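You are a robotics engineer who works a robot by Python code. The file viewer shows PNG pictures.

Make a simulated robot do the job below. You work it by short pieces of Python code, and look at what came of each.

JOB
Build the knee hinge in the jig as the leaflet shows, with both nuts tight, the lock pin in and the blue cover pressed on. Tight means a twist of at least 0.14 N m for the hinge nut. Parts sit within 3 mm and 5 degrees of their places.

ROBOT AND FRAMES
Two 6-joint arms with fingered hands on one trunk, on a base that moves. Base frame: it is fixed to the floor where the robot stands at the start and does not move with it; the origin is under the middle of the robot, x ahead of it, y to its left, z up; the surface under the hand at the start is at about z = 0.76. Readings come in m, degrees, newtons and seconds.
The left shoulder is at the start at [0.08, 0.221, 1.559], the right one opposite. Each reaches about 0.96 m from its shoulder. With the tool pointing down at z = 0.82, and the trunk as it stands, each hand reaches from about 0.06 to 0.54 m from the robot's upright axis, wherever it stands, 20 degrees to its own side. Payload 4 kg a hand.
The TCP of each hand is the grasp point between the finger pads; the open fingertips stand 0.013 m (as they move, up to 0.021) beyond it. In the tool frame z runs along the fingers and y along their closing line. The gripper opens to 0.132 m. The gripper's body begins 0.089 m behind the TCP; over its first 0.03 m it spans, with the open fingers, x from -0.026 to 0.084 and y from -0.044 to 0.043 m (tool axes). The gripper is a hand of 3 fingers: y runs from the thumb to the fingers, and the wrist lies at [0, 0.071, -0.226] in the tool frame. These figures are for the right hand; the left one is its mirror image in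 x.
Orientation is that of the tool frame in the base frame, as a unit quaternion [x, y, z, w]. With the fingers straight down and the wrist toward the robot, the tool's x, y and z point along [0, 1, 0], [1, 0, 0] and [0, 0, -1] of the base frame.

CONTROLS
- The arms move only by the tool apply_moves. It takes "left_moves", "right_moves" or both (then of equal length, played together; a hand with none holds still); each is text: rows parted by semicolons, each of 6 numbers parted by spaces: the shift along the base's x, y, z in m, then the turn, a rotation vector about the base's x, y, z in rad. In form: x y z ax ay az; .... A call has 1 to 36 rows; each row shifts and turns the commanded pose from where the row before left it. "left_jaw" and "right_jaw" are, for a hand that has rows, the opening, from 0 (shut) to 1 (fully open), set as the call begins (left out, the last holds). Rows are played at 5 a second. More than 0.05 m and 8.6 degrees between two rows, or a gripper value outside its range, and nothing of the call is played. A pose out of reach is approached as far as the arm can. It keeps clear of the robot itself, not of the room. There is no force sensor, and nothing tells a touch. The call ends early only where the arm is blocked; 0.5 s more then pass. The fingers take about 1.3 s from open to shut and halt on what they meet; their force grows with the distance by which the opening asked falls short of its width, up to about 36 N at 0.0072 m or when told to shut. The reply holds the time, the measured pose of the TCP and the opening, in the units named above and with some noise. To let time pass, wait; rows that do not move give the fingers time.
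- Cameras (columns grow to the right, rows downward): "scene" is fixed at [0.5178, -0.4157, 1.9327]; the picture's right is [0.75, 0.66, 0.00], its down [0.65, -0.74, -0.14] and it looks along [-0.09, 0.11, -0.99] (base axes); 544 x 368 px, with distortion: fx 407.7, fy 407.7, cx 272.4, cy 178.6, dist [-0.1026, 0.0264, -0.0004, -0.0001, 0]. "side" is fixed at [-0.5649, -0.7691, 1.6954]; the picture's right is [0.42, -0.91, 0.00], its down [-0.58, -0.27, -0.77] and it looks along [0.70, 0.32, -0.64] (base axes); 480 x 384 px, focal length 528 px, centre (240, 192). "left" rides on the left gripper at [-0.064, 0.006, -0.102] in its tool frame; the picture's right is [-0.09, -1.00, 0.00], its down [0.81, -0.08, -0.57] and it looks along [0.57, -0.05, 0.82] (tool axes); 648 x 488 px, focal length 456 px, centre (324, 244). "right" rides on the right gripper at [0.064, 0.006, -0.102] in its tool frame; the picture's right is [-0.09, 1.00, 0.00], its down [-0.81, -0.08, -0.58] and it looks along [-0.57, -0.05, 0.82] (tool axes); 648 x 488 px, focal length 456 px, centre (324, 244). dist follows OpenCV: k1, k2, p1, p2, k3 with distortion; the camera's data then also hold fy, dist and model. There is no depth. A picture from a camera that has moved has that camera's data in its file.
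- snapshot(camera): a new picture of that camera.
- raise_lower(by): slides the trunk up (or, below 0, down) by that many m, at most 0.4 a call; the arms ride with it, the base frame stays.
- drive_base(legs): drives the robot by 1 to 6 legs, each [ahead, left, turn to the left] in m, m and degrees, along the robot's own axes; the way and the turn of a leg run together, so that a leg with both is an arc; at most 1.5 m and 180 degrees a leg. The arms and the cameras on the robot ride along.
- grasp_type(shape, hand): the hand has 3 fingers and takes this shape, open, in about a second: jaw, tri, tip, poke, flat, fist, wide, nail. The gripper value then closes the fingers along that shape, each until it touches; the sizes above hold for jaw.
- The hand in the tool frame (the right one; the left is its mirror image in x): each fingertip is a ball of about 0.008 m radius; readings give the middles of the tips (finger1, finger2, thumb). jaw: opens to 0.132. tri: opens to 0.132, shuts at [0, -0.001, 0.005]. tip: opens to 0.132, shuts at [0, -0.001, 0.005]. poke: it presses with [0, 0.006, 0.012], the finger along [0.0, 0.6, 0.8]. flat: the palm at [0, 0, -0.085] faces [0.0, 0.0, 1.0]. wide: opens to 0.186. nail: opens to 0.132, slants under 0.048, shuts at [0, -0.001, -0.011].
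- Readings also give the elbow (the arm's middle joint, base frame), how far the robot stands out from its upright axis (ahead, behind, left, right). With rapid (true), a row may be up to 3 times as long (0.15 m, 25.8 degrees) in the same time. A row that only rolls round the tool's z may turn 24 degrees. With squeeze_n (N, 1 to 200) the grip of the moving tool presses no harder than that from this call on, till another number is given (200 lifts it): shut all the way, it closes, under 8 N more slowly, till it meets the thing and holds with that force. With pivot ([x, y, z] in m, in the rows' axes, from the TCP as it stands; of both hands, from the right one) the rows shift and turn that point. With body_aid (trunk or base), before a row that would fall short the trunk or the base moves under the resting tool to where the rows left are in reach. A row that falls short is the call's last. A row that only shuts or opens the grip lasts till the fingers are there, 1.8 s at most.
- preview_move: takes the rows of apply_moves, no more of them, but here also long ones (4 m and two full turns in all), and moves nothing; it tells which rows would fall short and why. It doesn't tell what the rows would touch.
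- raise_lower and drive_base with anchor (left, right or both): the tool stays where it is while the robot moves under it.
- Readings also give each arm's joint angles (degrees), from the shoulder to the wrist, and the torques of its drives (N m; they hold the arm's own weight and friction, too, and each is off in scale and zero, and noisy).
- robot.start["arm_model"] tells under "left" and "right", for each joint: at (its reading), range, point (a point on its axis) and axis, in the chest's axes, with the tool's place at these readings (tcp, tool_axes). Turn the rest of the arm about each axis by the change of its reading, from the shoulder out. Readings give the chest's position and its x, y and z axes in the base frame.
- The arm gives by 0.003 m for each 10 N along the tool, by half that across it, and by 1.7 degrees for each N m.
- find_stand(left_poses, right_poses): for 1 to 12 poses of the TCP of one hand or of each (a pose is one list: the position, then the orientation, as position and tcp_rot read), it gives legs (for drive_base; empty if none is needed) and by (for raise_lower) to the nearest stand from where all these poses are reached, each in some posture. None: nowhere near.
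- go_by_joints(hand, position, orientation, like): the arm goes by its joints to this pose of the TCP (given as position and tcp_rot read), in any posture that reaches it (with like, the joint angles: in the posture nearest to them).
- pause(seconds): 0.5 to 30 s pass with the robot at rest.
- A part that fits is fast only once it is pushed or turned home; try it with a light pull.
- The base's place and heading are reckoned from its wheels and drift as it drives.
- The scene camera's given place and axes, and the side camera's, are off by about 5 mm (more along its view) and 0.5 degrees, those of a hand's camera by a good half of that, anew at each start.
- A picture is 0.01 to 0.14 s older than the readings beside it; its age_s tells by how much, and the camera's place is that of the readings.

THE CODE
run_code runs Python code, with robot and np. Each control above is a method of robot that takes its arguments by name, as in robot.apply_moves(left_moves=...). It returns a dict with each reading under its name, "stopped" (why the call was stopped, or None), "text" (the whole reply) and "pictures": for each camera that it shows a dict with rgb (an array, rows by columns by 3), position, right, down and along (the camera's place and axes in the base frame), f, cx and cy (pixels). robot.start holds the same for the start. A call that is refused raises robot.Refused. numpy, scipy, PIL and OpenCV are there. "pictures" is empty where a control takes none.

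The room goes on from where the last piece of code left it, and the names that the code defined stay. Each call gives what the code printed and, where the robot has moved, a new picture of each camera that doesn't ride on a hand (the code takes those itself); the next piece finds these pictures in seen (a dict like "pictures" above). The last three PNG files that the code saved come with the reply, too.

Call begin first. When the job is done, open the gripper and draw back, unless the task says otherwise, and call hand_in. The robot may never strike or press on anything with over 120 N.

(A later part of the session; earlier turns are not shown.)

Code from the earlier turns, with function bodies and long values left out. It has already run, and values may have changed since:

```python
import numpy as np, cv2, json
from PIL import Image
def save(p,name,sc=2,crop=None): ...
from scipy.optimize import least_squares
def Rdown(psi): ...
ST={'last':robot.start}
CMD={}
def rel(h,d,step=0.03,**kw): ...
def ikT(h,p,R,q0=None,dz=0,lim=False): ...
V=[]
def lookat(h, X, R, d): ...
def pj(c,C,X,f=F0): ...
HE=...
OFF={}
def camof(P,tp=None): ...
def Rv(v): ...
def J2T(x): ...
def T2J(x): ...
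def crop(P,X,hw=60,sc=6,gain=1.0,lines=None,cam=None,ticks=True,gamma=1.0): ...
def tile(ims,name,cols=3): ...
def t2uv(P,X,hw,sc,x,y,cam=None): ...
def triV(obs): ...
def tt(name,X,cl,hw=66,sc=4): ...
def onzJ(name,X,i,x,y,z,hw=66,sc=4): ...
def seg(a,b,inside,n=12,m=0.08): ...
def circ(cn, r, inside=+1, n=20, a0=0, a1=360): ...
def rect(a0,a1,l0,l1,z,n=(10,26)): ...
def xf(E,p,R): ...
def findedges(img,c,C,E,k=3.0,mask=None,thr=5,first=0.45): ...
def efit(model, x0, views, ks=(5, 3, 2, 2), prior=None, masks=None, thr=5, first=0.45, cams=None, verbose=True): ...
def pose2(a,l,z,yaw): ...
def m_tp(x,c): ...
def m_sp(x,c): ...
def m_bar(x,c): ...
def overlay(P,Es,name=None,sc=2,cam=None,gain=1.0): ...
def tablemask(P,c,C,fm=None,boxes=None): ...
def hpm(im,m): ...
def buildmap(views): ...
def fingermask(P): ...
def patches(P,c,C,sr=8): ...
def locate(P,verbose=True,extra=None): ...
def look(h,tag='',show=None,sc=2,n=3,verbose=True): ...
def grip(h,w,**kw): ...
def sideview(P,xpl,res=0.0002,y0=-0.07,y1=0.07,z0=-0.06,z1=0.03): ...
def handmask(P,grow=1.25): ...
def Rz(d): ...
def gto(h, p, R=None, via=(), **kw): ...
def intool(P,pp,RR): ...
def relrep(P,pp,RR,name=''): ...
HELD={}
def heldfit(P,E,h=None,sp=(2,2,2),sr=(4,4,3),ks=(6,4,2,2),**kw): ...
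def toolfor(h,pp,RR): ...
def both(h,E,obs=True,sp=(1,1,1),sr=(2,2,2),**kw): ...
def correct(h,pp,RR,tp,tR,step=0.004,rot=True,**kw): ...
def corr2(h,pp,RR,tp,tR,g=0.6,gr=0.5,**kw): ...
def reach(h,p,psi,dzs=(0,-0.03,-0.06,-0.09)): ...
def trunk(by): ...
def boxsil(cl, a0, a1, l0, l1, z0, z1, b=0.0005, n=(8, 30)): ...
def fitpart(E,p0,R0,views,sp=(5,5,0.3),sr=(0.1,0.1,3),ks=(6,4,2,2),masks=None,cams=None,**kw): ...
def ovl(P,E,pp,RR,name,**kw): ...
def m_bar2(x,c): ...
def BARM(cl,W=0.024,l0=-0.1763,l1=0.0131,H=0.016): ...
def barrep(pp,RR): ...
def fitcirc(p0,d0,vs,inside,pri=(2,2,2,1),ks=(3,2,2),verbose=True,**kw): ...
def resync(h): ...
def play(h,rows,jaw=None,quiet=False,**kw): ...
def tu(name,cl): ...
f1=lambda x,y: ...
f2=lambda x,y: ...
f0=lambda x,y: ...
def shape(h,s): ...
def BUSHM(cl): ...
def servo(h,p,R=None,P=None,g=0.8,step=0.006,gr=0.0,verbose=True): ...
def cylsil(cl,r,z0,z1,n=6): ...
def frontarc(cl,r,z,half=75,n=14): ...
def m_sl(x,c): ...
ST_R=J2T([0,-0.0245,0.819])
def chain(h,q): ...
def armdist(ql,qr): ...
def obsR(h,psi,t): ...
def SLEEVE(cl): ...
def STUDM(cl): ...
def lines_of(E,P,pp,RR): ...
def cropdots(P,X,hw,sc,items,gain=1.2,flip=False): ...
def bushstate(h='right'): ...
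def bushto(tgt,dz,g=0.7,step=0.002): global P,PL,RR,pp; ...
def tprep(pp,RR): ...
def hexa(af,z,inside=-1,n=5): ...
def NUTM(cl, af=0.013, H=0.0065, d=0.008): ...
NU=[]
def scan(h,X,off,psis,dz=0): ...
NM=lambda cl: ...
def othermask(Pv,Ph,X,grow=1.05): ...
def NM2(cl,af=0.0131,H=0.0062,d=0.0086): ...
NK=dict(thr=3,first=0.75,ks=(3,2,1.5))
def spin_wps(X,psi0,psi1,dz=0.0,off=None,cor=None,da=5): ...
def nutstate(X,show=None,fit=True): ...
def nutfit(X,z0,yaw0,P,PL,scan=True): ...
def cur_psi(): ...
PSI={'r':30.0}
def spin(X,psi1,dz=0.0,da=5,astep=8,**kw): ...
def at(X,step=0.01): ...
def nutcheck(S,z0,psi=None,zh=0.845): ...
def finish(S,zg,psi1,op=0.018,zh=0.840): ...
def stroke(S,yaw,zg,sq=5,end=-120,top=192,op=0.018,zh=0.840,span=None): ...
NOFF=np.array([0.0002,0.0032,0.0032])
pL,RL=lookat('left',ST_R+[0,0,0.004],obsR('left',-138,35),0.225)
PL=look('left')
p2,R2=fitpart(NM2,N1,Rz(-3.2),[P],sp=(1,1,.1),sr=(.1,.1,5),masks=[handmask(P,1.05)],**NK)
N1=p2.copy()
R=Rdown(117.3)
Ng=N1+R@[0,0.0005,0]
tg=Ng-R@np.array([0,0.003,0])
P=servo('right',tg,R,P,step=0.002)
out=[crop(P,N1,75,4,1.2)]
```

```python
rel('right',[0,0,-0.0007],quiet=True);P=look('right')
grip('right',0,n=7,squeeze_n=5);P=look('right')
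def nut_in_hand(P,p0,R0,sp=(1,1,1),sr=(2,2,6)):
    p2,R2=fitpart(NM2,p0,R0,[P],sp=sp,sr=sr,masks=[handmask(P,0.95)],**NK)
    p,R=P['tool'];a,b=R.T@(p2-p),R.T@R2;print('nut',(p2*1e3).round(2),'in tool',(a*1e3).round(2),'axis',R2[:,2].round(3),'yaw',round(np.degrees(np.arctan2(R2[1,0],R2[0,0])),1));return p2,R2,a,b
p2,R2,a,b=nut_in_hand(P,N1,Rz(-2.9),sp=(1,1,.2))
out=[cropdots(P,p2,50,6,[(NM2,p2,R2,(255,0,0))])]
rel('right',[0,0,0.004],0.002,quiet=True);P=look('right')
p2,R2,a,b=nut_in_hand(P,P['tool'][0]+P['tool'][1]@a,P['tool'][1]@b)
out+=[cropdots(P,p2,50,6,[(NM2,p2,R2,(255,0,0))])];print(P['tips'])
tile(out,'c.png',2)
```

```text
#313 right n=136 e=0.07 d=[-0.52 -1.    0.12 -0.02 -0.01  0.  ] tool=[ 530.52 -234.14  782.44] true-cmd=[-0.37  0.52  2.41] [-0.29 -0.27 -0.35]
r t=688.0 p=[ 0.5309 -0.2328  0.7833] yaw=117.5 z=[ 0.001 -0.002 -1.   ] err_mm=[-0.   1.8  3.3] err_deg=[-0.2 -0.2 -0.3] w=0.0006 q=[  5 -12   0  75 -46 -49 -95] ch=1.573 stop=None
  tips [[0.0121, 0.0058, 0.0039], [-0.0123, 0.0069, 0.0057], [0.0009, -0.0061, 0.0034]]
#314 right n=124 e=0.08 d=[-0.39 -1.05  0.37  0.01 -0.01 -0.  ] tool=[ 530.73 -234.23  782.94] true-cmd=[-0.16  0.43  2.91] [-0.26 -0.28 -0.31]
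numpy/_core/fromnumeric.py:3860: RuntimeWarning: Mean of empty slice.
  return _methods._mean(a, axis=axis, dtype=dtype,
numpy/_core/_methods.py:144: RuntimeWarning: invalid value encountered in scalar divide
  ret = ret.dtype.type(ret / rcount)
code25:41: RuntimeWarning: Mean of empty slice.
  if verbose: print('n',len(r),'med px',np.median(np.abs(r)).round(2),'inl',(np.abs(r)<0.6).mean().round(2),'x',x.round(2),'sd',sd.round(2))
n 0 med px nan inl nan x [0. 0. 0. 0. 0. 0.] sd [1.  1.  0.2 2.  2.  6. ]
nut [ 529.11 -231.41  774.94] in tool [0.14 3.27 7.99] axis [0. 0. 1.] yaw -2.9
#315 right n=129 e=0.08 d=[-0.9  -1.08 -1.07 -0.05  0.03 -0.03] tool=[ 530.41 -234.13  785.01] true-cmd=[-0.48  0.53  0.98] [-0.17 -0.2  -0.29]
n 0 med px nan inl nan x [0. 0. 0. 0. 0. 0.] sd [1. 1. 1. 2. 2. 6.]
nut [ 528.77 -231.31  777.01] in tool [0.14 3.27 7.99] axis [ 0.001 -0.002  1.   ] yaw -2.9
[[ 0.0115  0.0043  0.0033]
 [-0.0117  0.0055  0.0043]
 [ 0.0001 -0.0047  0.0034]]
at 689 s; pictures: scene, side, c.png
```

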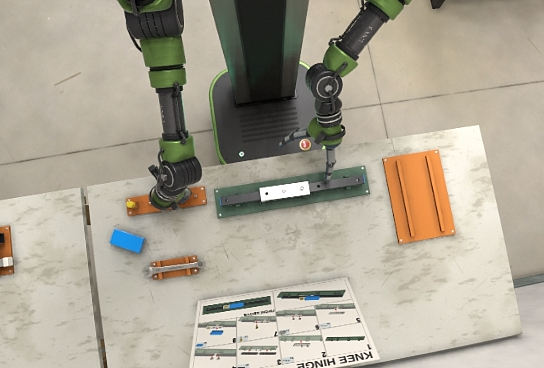

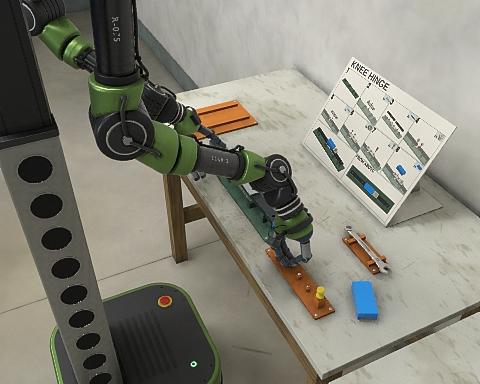

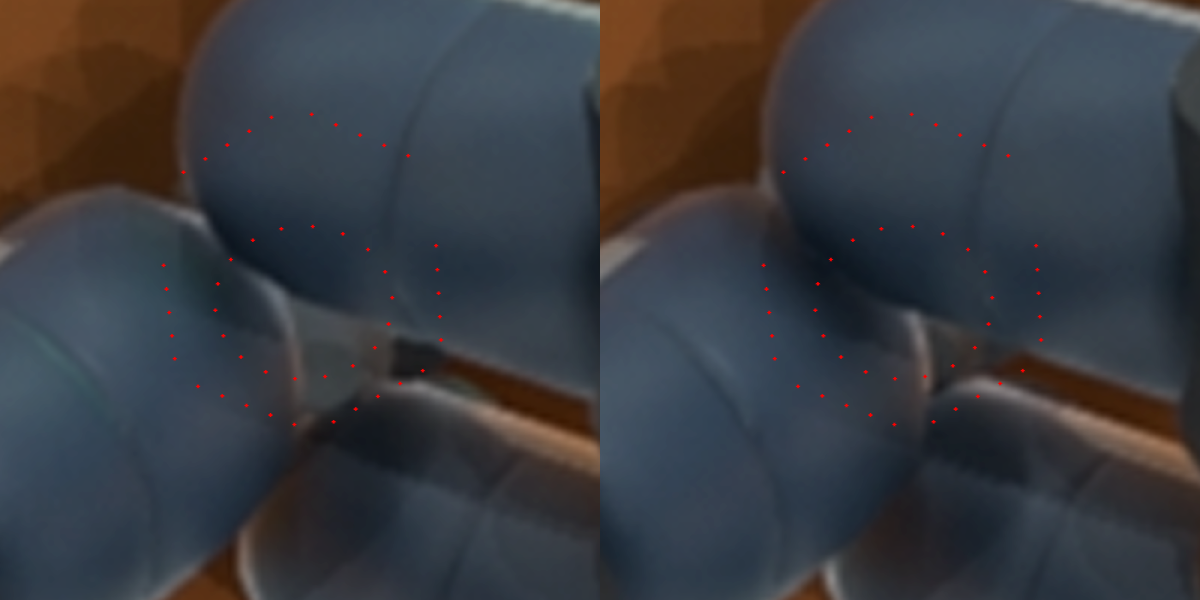

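```python
rel('right',[0,0,-0.002],quiet=True)
grip('right',0.02,n=4)
rel('right',[0,0,0.035],0.01,quiet=True)
P=look('right')
p2,R2=fitpart(NM2,N1,Rz(-3.2),[P],sp=(1.5,1.5,.1),sr=(.1,.1,10),masks=[handmask(P,1.05)],**NK)
print(p2,np.degrees(np.arctan2(R2[1,0],R2[0,0])))
out=[cropdots(P,p2,50,6,[(NM2,p2,R2,(255,0,0))])]
rel('right',[0,0,0.02],0.01,quiet=True)
shape('right','nail');grip('right',0.023,n=6)
P=look('right');out+=[cropdots(P,p2,100,3,[(NM2,p2,R2,(255,0,0))])]
tile(out,'c.png',2)
```

```text
r t=691.0 p=[ 0.5305 -0.2327  0.7837] yaw=117.4 z=[ 0.  0. -1.] err_mm=[-0.4  2.   1.7] err_deg=[-0.1 -0.2 -0.4] w=0.0212 q=[  5 -12   0  75 -46 -49 -95] ch=1.573 stop=None
  tips [[0.012, 0.018, 0.0047], [-0.0123, 0.0176, 0.0047], [0.0002, -0.0183, 0.0037]]
#316 right n=282 e=0.06 d=[-0.61 -0.55 -0.58 -0.04 -0.01  0.04] tool=[ 529.93 -233.78  818.63] true-cmd=[-0.95  0.88  1.6 ] [-0.19 -0.25 -0.3 ]
n 43 med px 0.19 inl 0.93 x [ 0.34 -0.06  0.05 -0.   -0.01  0.18] sd [0.05 0.04 0.1  0.1  0.1  0.83]
[ 0.5294 -0.2315  0.775 ] -3.021295929496945
nail 0.1311 [[0.0124, 0.0714, 0.006], [-0.012, 0.0723, 0.0063], [-0.0003, -0.0727, 0.0044]] None
r t=697.1 p=[ 0.5305 -0.2339  0.8385] yaw=117.4 z=[ 0.  0. -1.] err_mm=[-0.4  0.7  1.5] err_deg=[-0.1 -0.2 -0.4] w=0.0233 q=[   5  -16    0   89  -41  -56 -104] ch=1.573 stop=None
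  tips [[0.0129, 0.0193, -0.0113], [-0.012, 0.0202, -0.0106], [0.0007, -0.0199, -0.0117]]
#317 right n=380 e=0.05 d=[-0.68 -1.34 -0.82 -0.05  0.03 -0.06] tool=[ 530.79 -234.58  838.39] true-cmd=[-0.1   0.08  1.37] [-0.21 -0.23 -0.32]
at 697 s; pictures: scene, side, c.png
```

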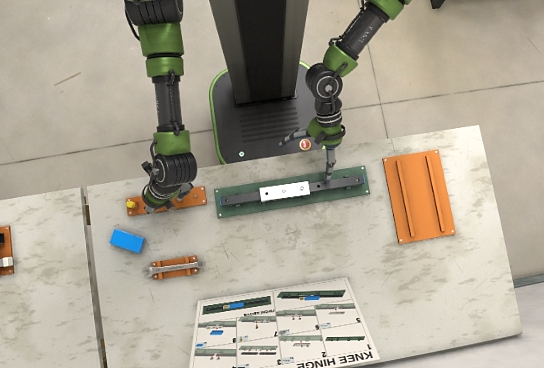

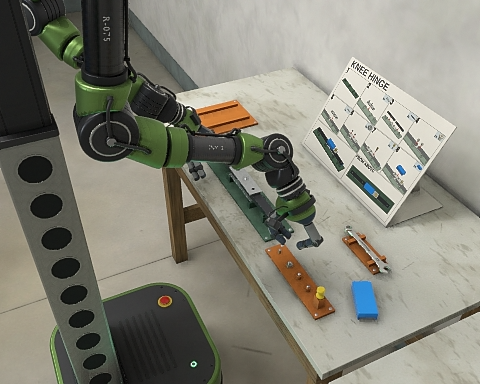

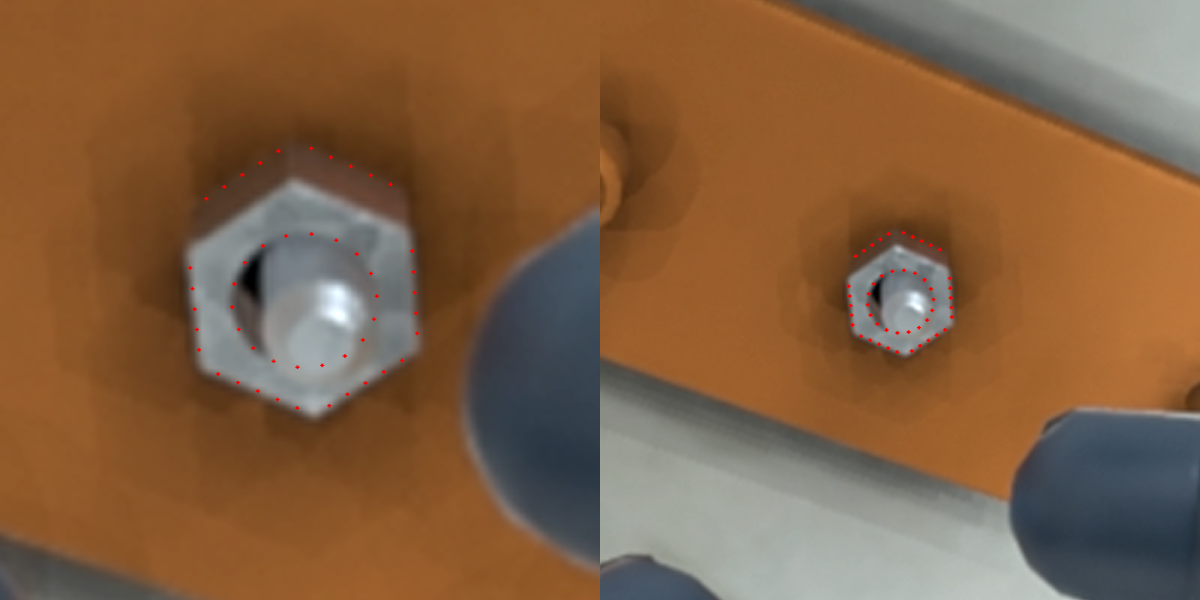

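```python
N1=p2.copy()
q=np.array(ST['last']['right_joint angles'],float)
for psi in (90,60,30,-3):
    q,e=ikT('right',[0.527,-0.231,0.80],Rdown(psi),q);print(psi,q.round(0),e<1e-3)
for z in (0.80,0.79,0.78,0.765):
    q,e=ikT('right',[0.526,-0.231,z],Rdown(-3),q);print(z,q.round(1),e<1e-3)
print([ (j['range']) for j in robot.start['arm_model']['right']['joints']] if 'joints' in robot.start['arm_model']['right'] else robot.start['arm_model']['right'].keys())
```

```text
90 [  2.  -9.   0.  75. -43. -71. -76.] True
60 [  4.  -3.   0.  69. -35. -87. -55.] True
30 [  8.   1.   0.  64. -23. -99. -34.] True
-3 [  14.    4.    0.   61.   -7. -105.  -10.] True
0.8 [  13.6    4.1    0.    61.2   -7.1 -104.8  -10. ] True
0.79 [  13.6    5.2    0.    57.8   -7.  -102.6   -9.7] True
0.78 [  13.6    6.4    0.    54.3   -6.9 -100.3   -9.4] True
0.765 [ 13.6   8.6   0.   48.2  -6.9 -96.5  -8.9] True
dict_keys(['at', 'range', 'point', 'axis', 'slides', 'tcp', 'tool_axes'])
at 697 s; pictures: none, as the robot has not moved
```

```python
OFF['right']=np.array([0.0005,0.001,0.0018])
R=Rdown(-3.0)
tg=N1-R@np.array([0,0.003,0]);tg[2]=0.7652
gto('right',np.r_[tg[:2],0.812],Rdown(100),via=[],quiet=True)
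gto('right',np.r_[tg[:2],0.808],R,via=[(np.r_[tg[:2],0.812],Rdown(50))],quiet=True);PSI['r']=-3
grip('right',0.019,n=4)
P=look('right')
P=servo('right',tg+[0,0,0.02],R,P,gr=1.0,step=0.01)
out=[crop(P,N1,100,3,1.2)]
P=servo('right',tg+[0,0,0.004],R,P)
P=servo('right',tg+[0,0,0.001],R,P,step=0.002)
out+=[crop(P,N1,100,3,1.2)]
zs=[]
for k in range(3):
    rel('right',[0,0,-0.001],quiet=True);P=look('right',verbose=False);zs.append((round(CMD['right'][0][2]*1e3,2),round(P['tool'][0][2]*1e3,2)))
print(zs,(P['tool'][0]-tg)*1e3,P['tips'])
out+=[crop(P,N1,100,3,1.2)]
tile(out,'c.png',3)
```

```text
r t=703.2 p=[ 0.5242 -0.2311  0.807 ] yaw=-3.3 z=[-0.004 -0.003 -1.   ] err_mm=[-1.7  1.2  0.8] err_deg=[-0.2  0.2 -0.3] w=0.0185 q=[  14    2    0   65   -7 -107  -10] ch=1.574 stop=None
  tips [[0.0119, 0.0182, -0.0102], [-0.0124, 0.0185, -0.01], [-0.0001, -0.0179, -0.0123]]
#318 right n=42 e=0.14 d=[-0.55  0.02 -0.17  0.02 -0.01  0.01] tool=[ 525.02 -231.18  807.35] true-cmd=[-0.93  1.13  1.15] [-0.11  0.16 -0.33]
  servo err [-0.11 -0.89  0.66] [-0.07  0.16  0.23] n 23 true-cmd [-0.76  0.22  1.8 ]
  servo err [ 0.8   0.28 -0.52] [-0.1   0.17  0.25] n 0 true-cmd [0.06 0.67 1.29]
  servo err [0.34 0.23 0.87] [-0.18  0.11  0.23] n 0 true-cmd [0.24 0.84 2.16]
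[(np.float64(763.91), np.float64(766.42)), (np.float64(762.91), np.float64(765.24)), (np.float64(761.91), np.float64(764.76))] [ 0.0354  0.1998 -0.4402] [[ 0.0119  0.0182 -0.0102]
 [-0.0124  0.0185 -0.01  ]
 [-0.0001 -0.0179 -0.0123]]
at 708 s; pictures: scene, side, c.png
```

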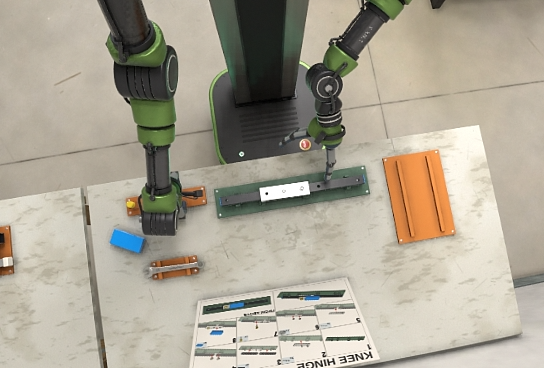

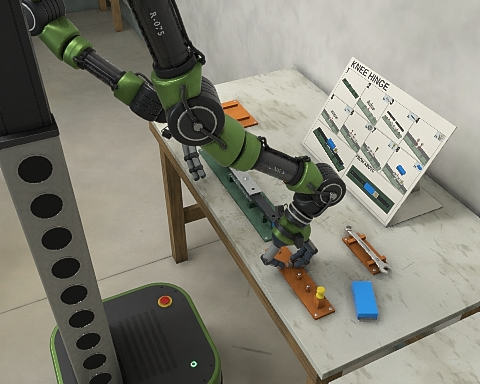

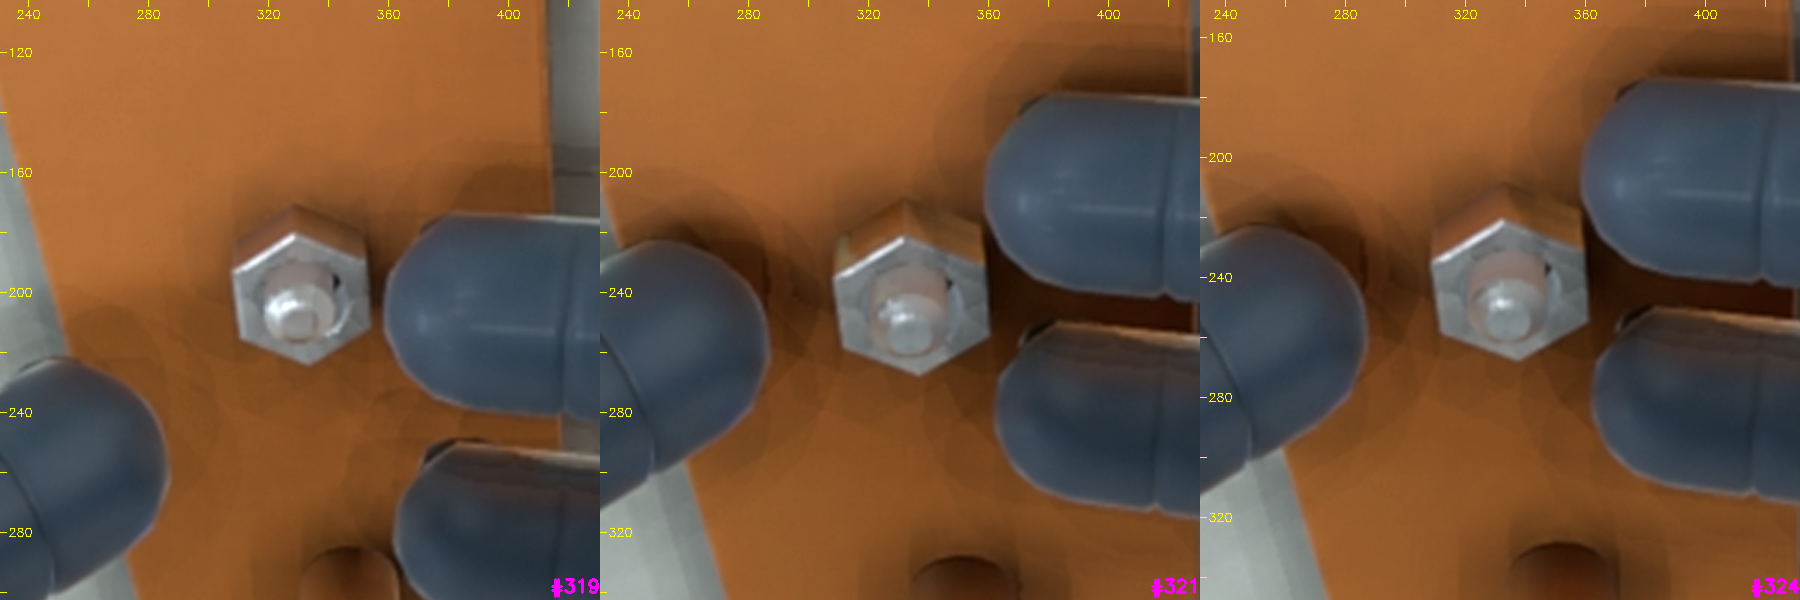

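```python
rel('right',[0,0,-0.0005],quiet=True)
grip('right',0,n=7,squeeze_n=5);P=look('right')
p2,R2,a,b=nut_in_hand(P,N1,Rz(-2.9),sp=(1,1,.2))
out=[cropdots(P,p2,60,5,[(NM2,p2,R2,(255,0,0))])]
rel('right',[0,0,0.006],0.003,quiet=True);P=look('right')
p2,R2,a,b=nut_in_hand(P,P['tool'][0]+P['tool'][1]@a,P['tool'][1]@b)
out+=[cropdots(P,p2,60,5,[(NM2,p2,R2,(255,0,0))])];print(P['tips'])
tile(out,'c.png',2)
```

```text
r t=711.0 p=[ 0.5255 -0.2304  0.7652] yaw=-2.9 z=[-0.001 -0.002 -1.   ] err_mm=[-1.   1.5  3.8] err_deg=[-0.2  0.2 -0.2] w=0.0038 q=[ 14   8   0  50  -7 -97  -9] ch=1.573 stop=None
  tips [[0.0123, 0.009, -0.011], [-0.0122, 0.0088, -0.0115], [-0.0002, -0.0095, -0.0126]]
#325 right n=0 e=0.00 d=[0. 0. 0. 0. 0. 0.] tool=[ 526.52 -230.81  764.06] true-cmd=[-0.03  1.11  2.64] [-0.23  0.29 -0.21]
n 11 med px 0.49 inl 0.55 x [ 0.04  0.56 -0.06 -1.73 -0.91  5.35] sd [0.09 0.15 0.2  0.98 1.92 1.57]
nut [ 529.49 -230.91  774.93] in tool [  0.03   2.94 -10.88] axis [-0.017  0.029  0.999] yaw 2.5
#326 right n=0 e=0.00 d=[ 0.29  0.   -0.54  0.02 -0.01  0.02] tool=[ 526.98 -231.05  768.64] true-cmd=[0.42 0.88 1.23] [-0.22  0.23 -0.18]
n 6 med px 0.1 inl 0.67 x [ 0.03 -0.09  0.66  0.29  0.19 -2.78] sd [0.1  0.53 0.73 1.21 1.97 5.78]
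nut [ 529.96 -231.23  780.18] in tool [ -0.06   2.97 -11.54] axis [-0.014  0.025  1.   ] yaw -0.3
[[ 0.0119  0.0072 -0.0109]
 [-0.0117  0.0075 -0.0115]
 [-0.0002 -0.0095 -0.0126]]
at 712 s; pictures: scene, side, c.png
```

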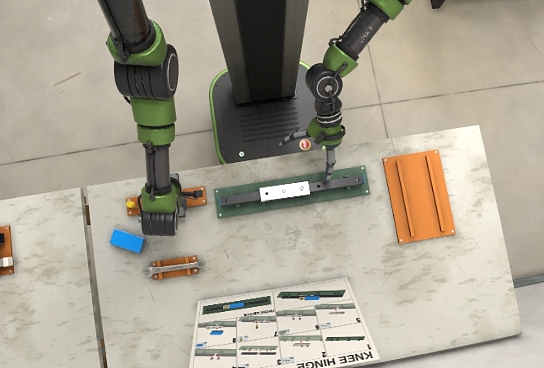

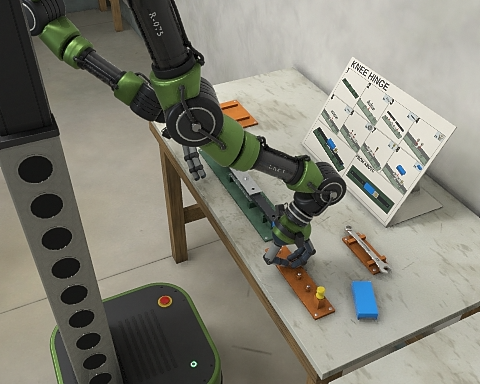

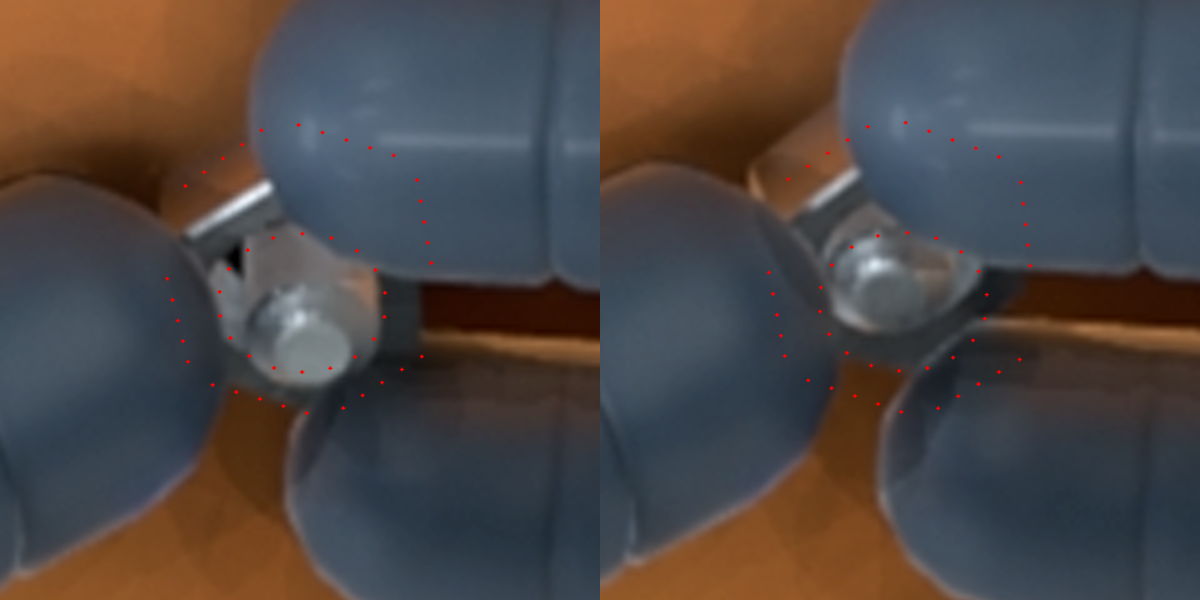

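```python
Xc=p2.copy();out=[crop(P,Xc,50,6,1.4)]
for k in range(2):
    ST['last']=robot.pause(seconds=3)
    P=look('right');print(P['tips'][:,1]);out+=[crop(P,Xc,50,6,1.4)]
tile(out,'c.png',3)
```

```text
#327 right n=0 e=0.00 d=[ 0.32 -0.01 -0.46  0.01 -0.01  0.  ] tool=[ 526.99 -231.06  768.77] true-cmd=[0.44 0.87 1.36] [-0.21  0.29 -0.2 ]
[ 0.0072  0.0075 -0.0092]
#328 right n=0 e=0.00 d=[ 0.28 -0.01 -0.46  0.02 -0.01  0.02] tool=[ 526.93 -231.03  768.77] true-cmd=[0.38 0.89 1.36] [-0.2   0.29 -0.19]
[ 0.0072  0.0075 -0.0101]
at 718 s; pictures: scene, side, c.png
```

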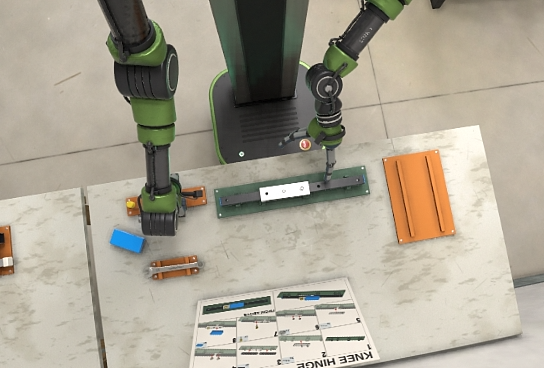

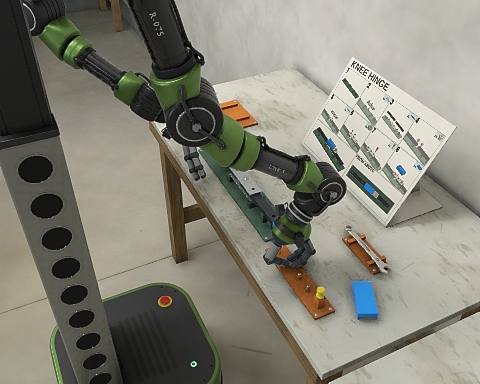

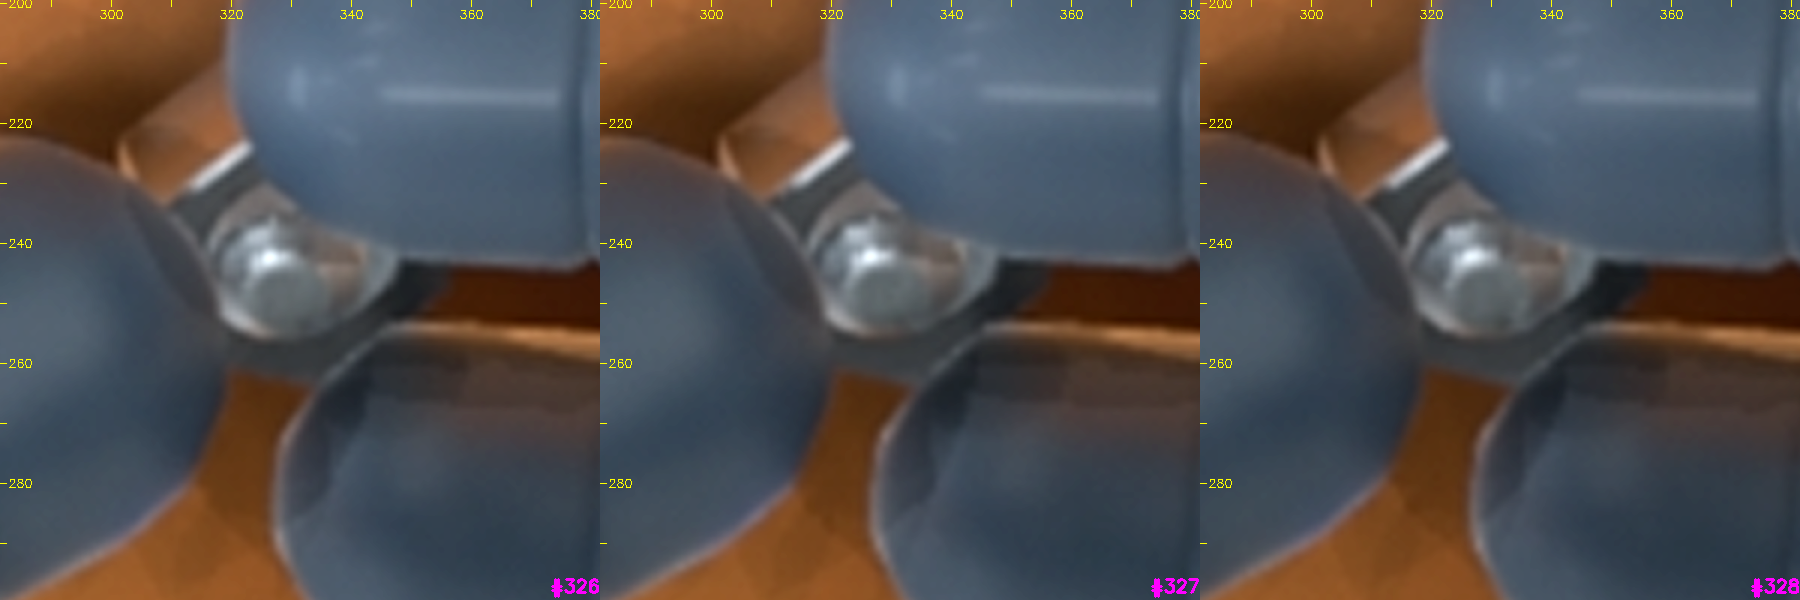

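```python
Pn=look('right',n=6,verbose=False)
im=crop(Pn,Xc,40,14,1.6,gamma=0.8);Image.fromarray(im).save('c.png')
c,C=camof(Pn);print(pj(c,C,Xc))
```

```text
[[332.4859 249.7897]]
at 718 s; pictures: c.png
```

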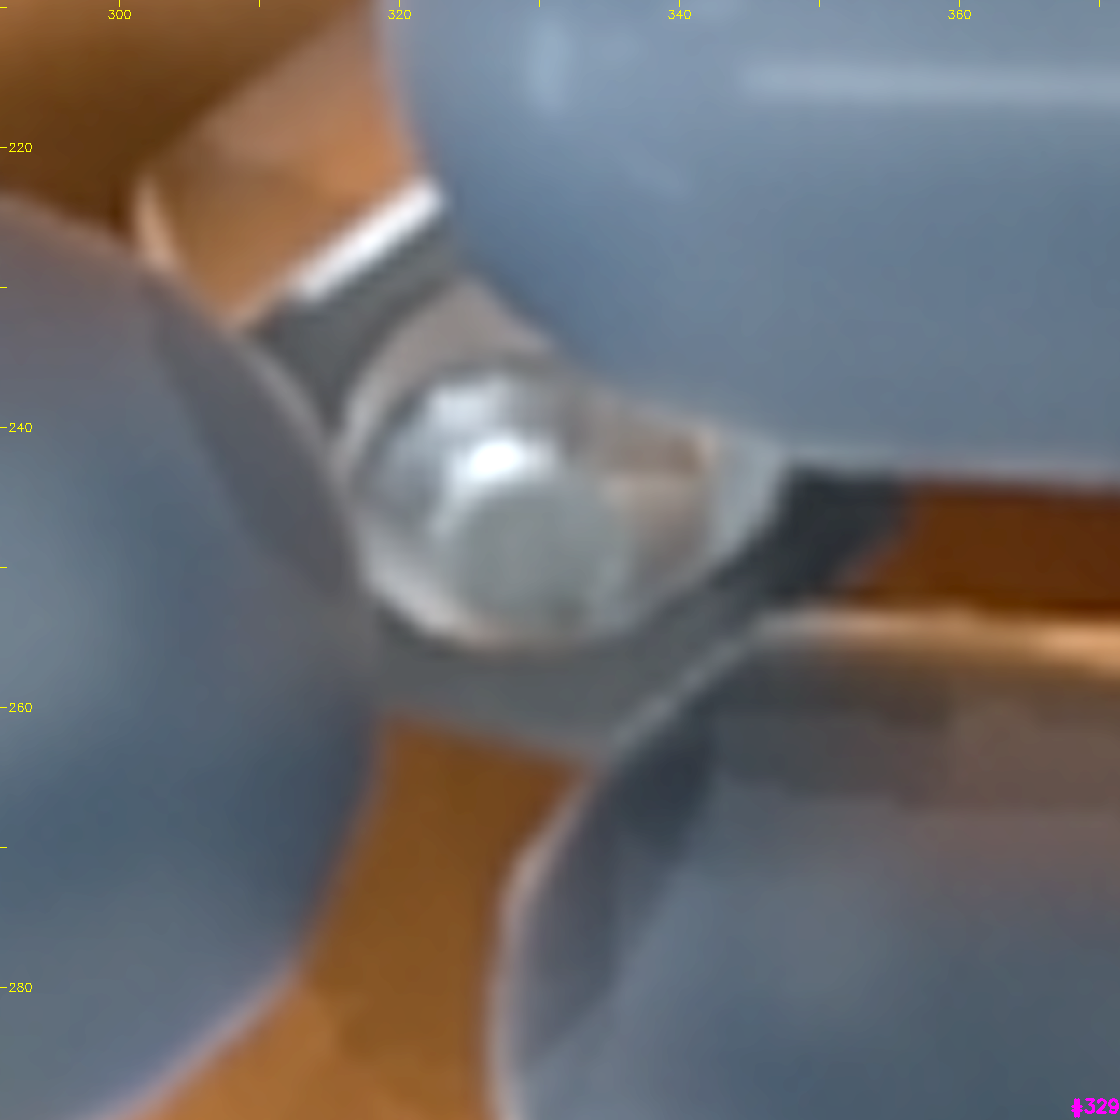

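```python
print(NU)
def fixcrop(P,u,v,hw=50,sc=5,gain=1.4):
    im=P['rgb'][v-hw:v+hw,u-hw:u+hw];return (cv2.resize(im,None,fx=sc,fy=sc,interpolation=cv2.INTER_CUBIC)*gain).clip(0,255).astype(np.uint8)
ref=Pn['rgb'][225:262,312:330].astype(float)
out=[]
for k in range(4):
    rel('right',[0,0,0.003],0.0015,quiet=True);P=look('right',verbose=False)
    out.append(fixcrop(P,330,245));print(P['tool'][0].round(4),P['tips'][:,1])
    if P['tips'][0,1]<0.006: break
tile(out,'c.png',4)
```

```text
[array([ 529.8484, -314.6251,  786.1132,   30.2968,   13.1961,    6.2039,    8.5163]), array([ 529.0589, -231.3373,  774.8929,   -3.1833,   13.1918,    6.0737,    8.7658])]
[ 0.5262 -0.2309  0.771 ] [ 0.0072  0.0075 -0.0101]
[ 0.526  -0.2308  0.7743] [ 0.0072  0.0075 -0.0086]
[ 0.5262 -0.2305  0.778 ] [ 0.0072  0.0075 -0.0086]
[ 0.5255 -0.23    0.7816] [ 0.0072  0.0075 -0.0082]
at 722 s; pictures: scene, side, c.png
```

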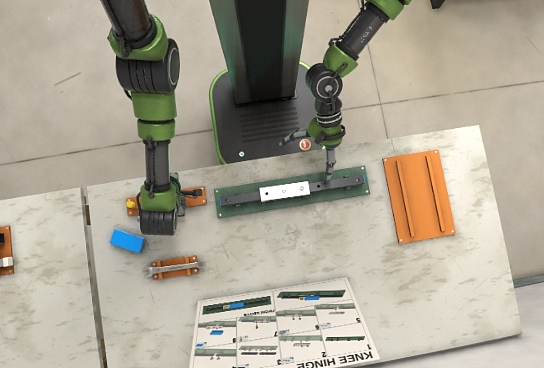

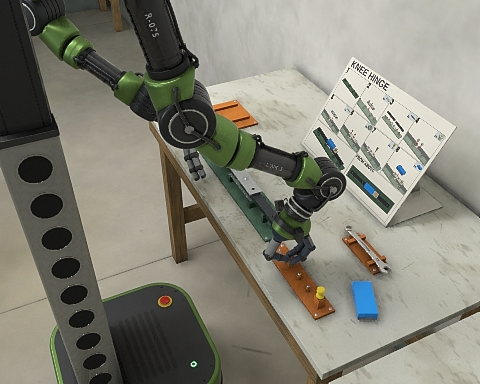

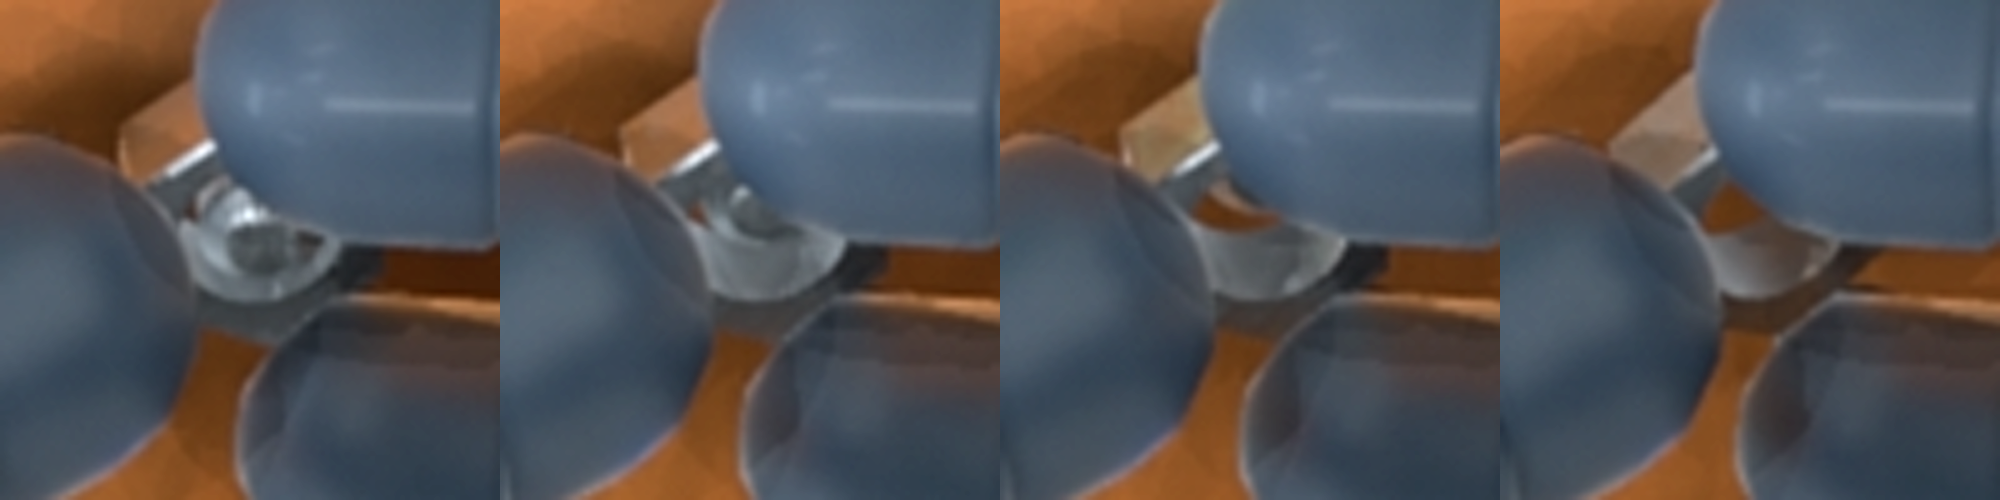

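```python
out=[fixcrop(P,330,245,40,8)]
ST['last']=robot.pause(seconds=1);P=look('right',verbose=False);out.append(fixcrop(P,330,245,40,8));print(P['tips'][:,1])
ST['last']=robot.pause(seconds=3);P=look('right',n=6,verbose=False);out.append(fixcrop(P,330,245,40,8));print(P['tips'][:,1])
tile(out,'c.png',3)
im=crop(P,P['tool'][0]+P['tool'][1]@[0,0.003,-0.010],40,14,1.6,gamma=0.8);Image.fromarray(im).save('d.png')
```

```text
[ 0.0072  0.0075 -0.0082]
[ 0.0072  0.0075 -0.0082]
at 726 s; pictures: scene, side, c.png, d.png
```

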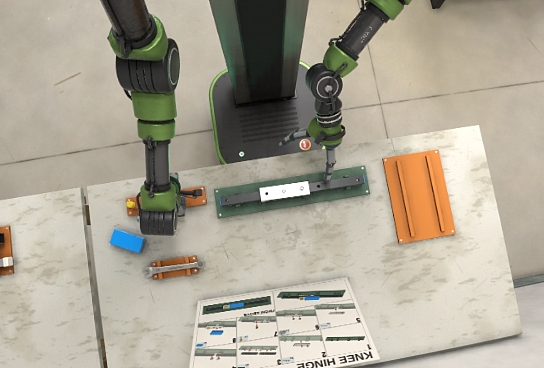

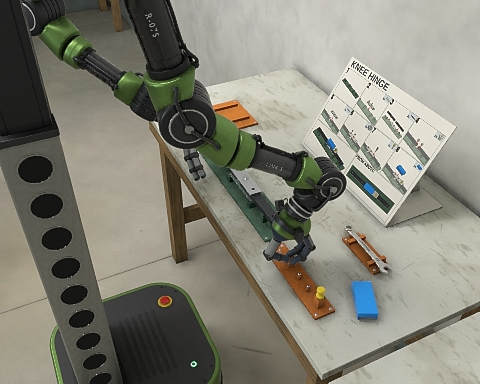

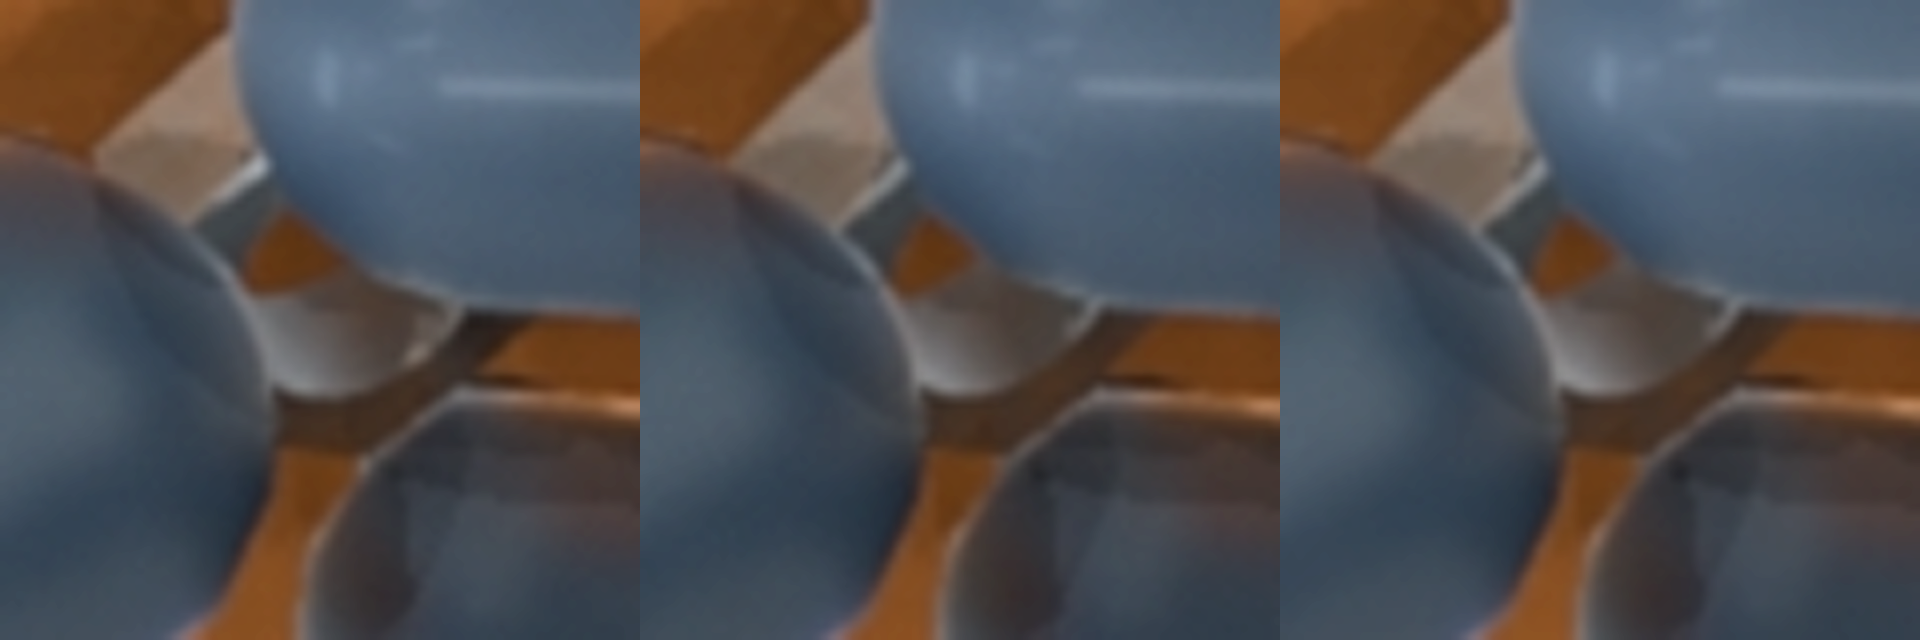

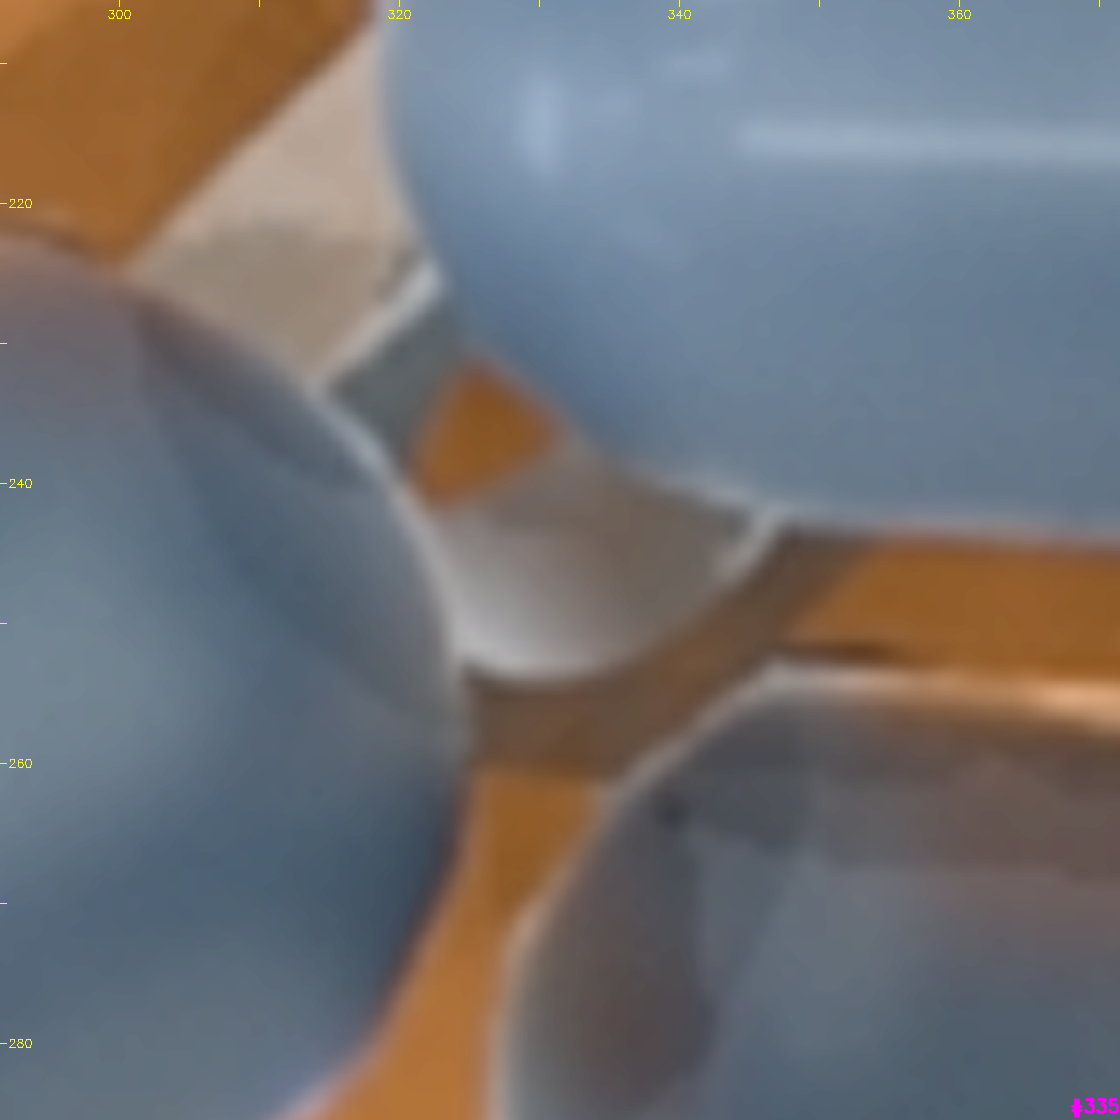

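```python
Pn=P;t,Rc=HE['right']
def nutpts(x,af=0.0131,H=0.0063):
    # nut frame in tool: z up = -tool z ; base orientation: flats normal along tool y
    B=np.array([[0,1,0],[1,0,0],[0,0,-1.]]).T   # nut x = tool y, nut y = tool x
    Rn=Rv(np.radians(x[3:]))@B;pn=x[:3]/1e3;r=af/np.sqrt(3)
    def edge(ang,z):
        a0,a1=np.radians([ang-30,ang+30]);s=np.linspace(-0.2,1.2,200)[:,None]
        return pn+((1-s)*np.array([r*np.cos(a0),r*np.sin(a0),z])+s*np.array([r*np.cos(a1),r*np.sin(a1),z]))@Rn.T
    def ring(z):
        a=np.linspace(0,2*np.pi,600);return pn+np.stack([0.0043*np.cos(a),0.0043*np.sin(a),a*0+z],1)@Rn.T
    return edge,ring,pn,Rn
obs=[(('e',120,-0.0063),[(301.5,224.5),(309.5,216),(317.5,208.3)]),(('e',120,0),[(314.3,232.5),(321.8,225)]),
     (('e',240,0),[(326,260.5),(334,260.7)]),(('e',300,0),[(348,251),(353,244.5)]),
     (('r',0),[(321,239),(324.5,232),(325,253),(330,254.3),(336,252.8),(342,249),(347,243.5)]),(('r',-0.0063),[(323,242),(327,240.5),(331,237)])]
def res(x):
    edge,ring,_,_=nutpts(x);r=[]
    for k,pts in obs:
        Q=pj(t,Rc,edge(k[1],k[2]) if k[0]=='e' else ring(k[1]))
        for q in pts:
            i=np.argmin(np.linalg.norm(Q-q,axis=1));i=min(max(i,1),len(Q)-2);tt=Q[i+1]-Q[i-1];n=np.array([-tt[1],tt[0]])/np.linalg.norm(tt);r.append((q-Q[i])@n/0.4)
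    return np.r_[r,(x[0]-0)/0.7,(x[1]-3)/2,(x[2]+9)/3,x[4]/6,x[5]/6]
for a0 in (-25,25):
    s=least_squares(res,[0,3,-9,a0,0,0],diff_step=None);print(s.x.round(2),round(s.cost,1),np.sqrt(np.diag(np.linalg.inv(s.jac.T@s.jac))).round(2))
    if a0==-25 or s.cost<best.cost: best=s
edge,ring,pn,Rn=nutpts(best.x);p,R=Pn['tool']
L=[(p+edge(a,z)[28:172]@R.T) for a in range(0,360,60) for z in (0,-0.0063)]+[p+ring(z)@R.T for z in (0,-0.0063)]
Image.fromarray(crop(Pn,p+R@[0,0.003,-0.010],40,12,1.6,lines=L,gamma=0.8)).save('c.png')
print('nut axis in T',R@Rn[:,2],'top',p+R@pn,'bottom',p+R@(pn-Rn[:,2]*0.0063))
```

```text
[-0.04  3.64 -6.92 27.04  1.77 -3.95] 10.8 [0.37 0.08 0.52 1.18 0.89 1.53]
[-0.04  3.64 -6.92 27.04  1.77 -3.95] 10.8 [0.37 0.08 0.52 1.18 0.89 1.53]
nut axis in T [ 0.457  -0.035   0.8888] top [ 0.5295 -0.2303  0.7886] bottom [ 0.5266 -0.2301  0.783 ]
at 726 s; pictures: c.png
```

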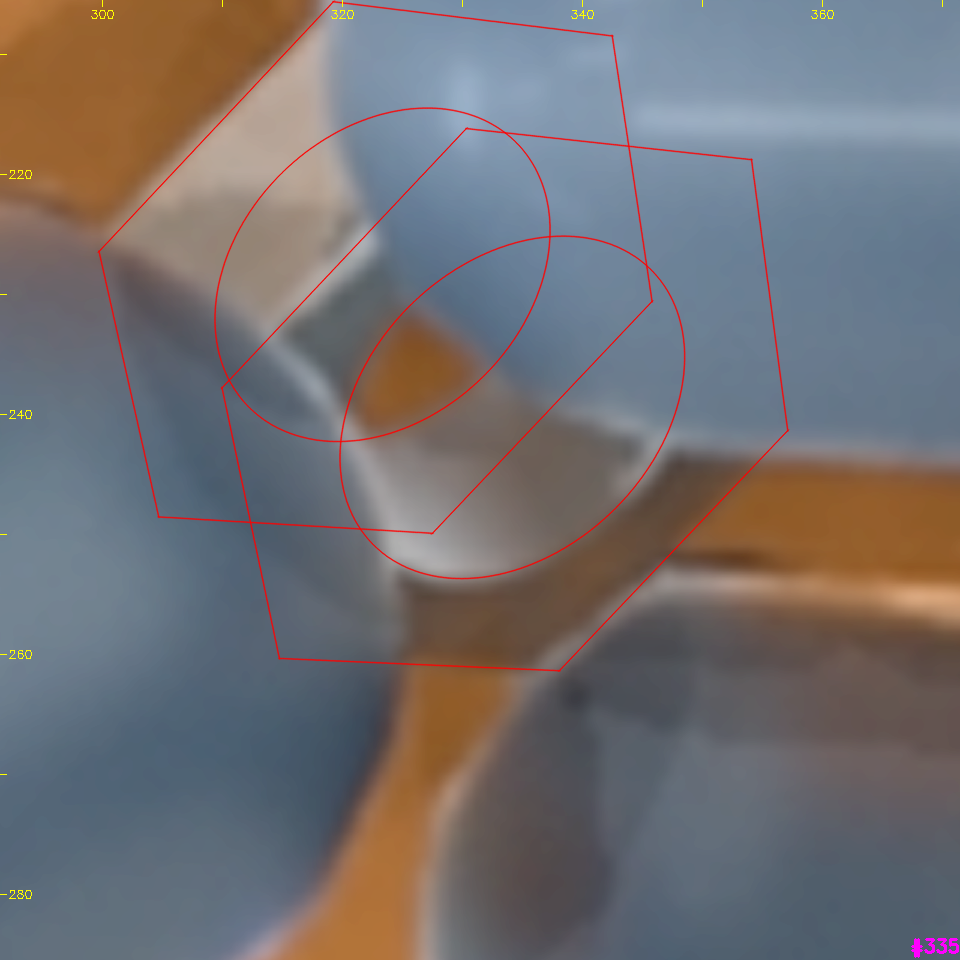

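```python
HELD['right']=(pn.copy(),Rn.copy())
PG=np.array([0.529,-0.2745,0.793])
ids=[308,310,311,316,317,318,319]
tile([crop(V[i],PG,40,6,1.3) for i in ids],'c.png',4)
```

```text
at 726 s; pictures: c.png
```

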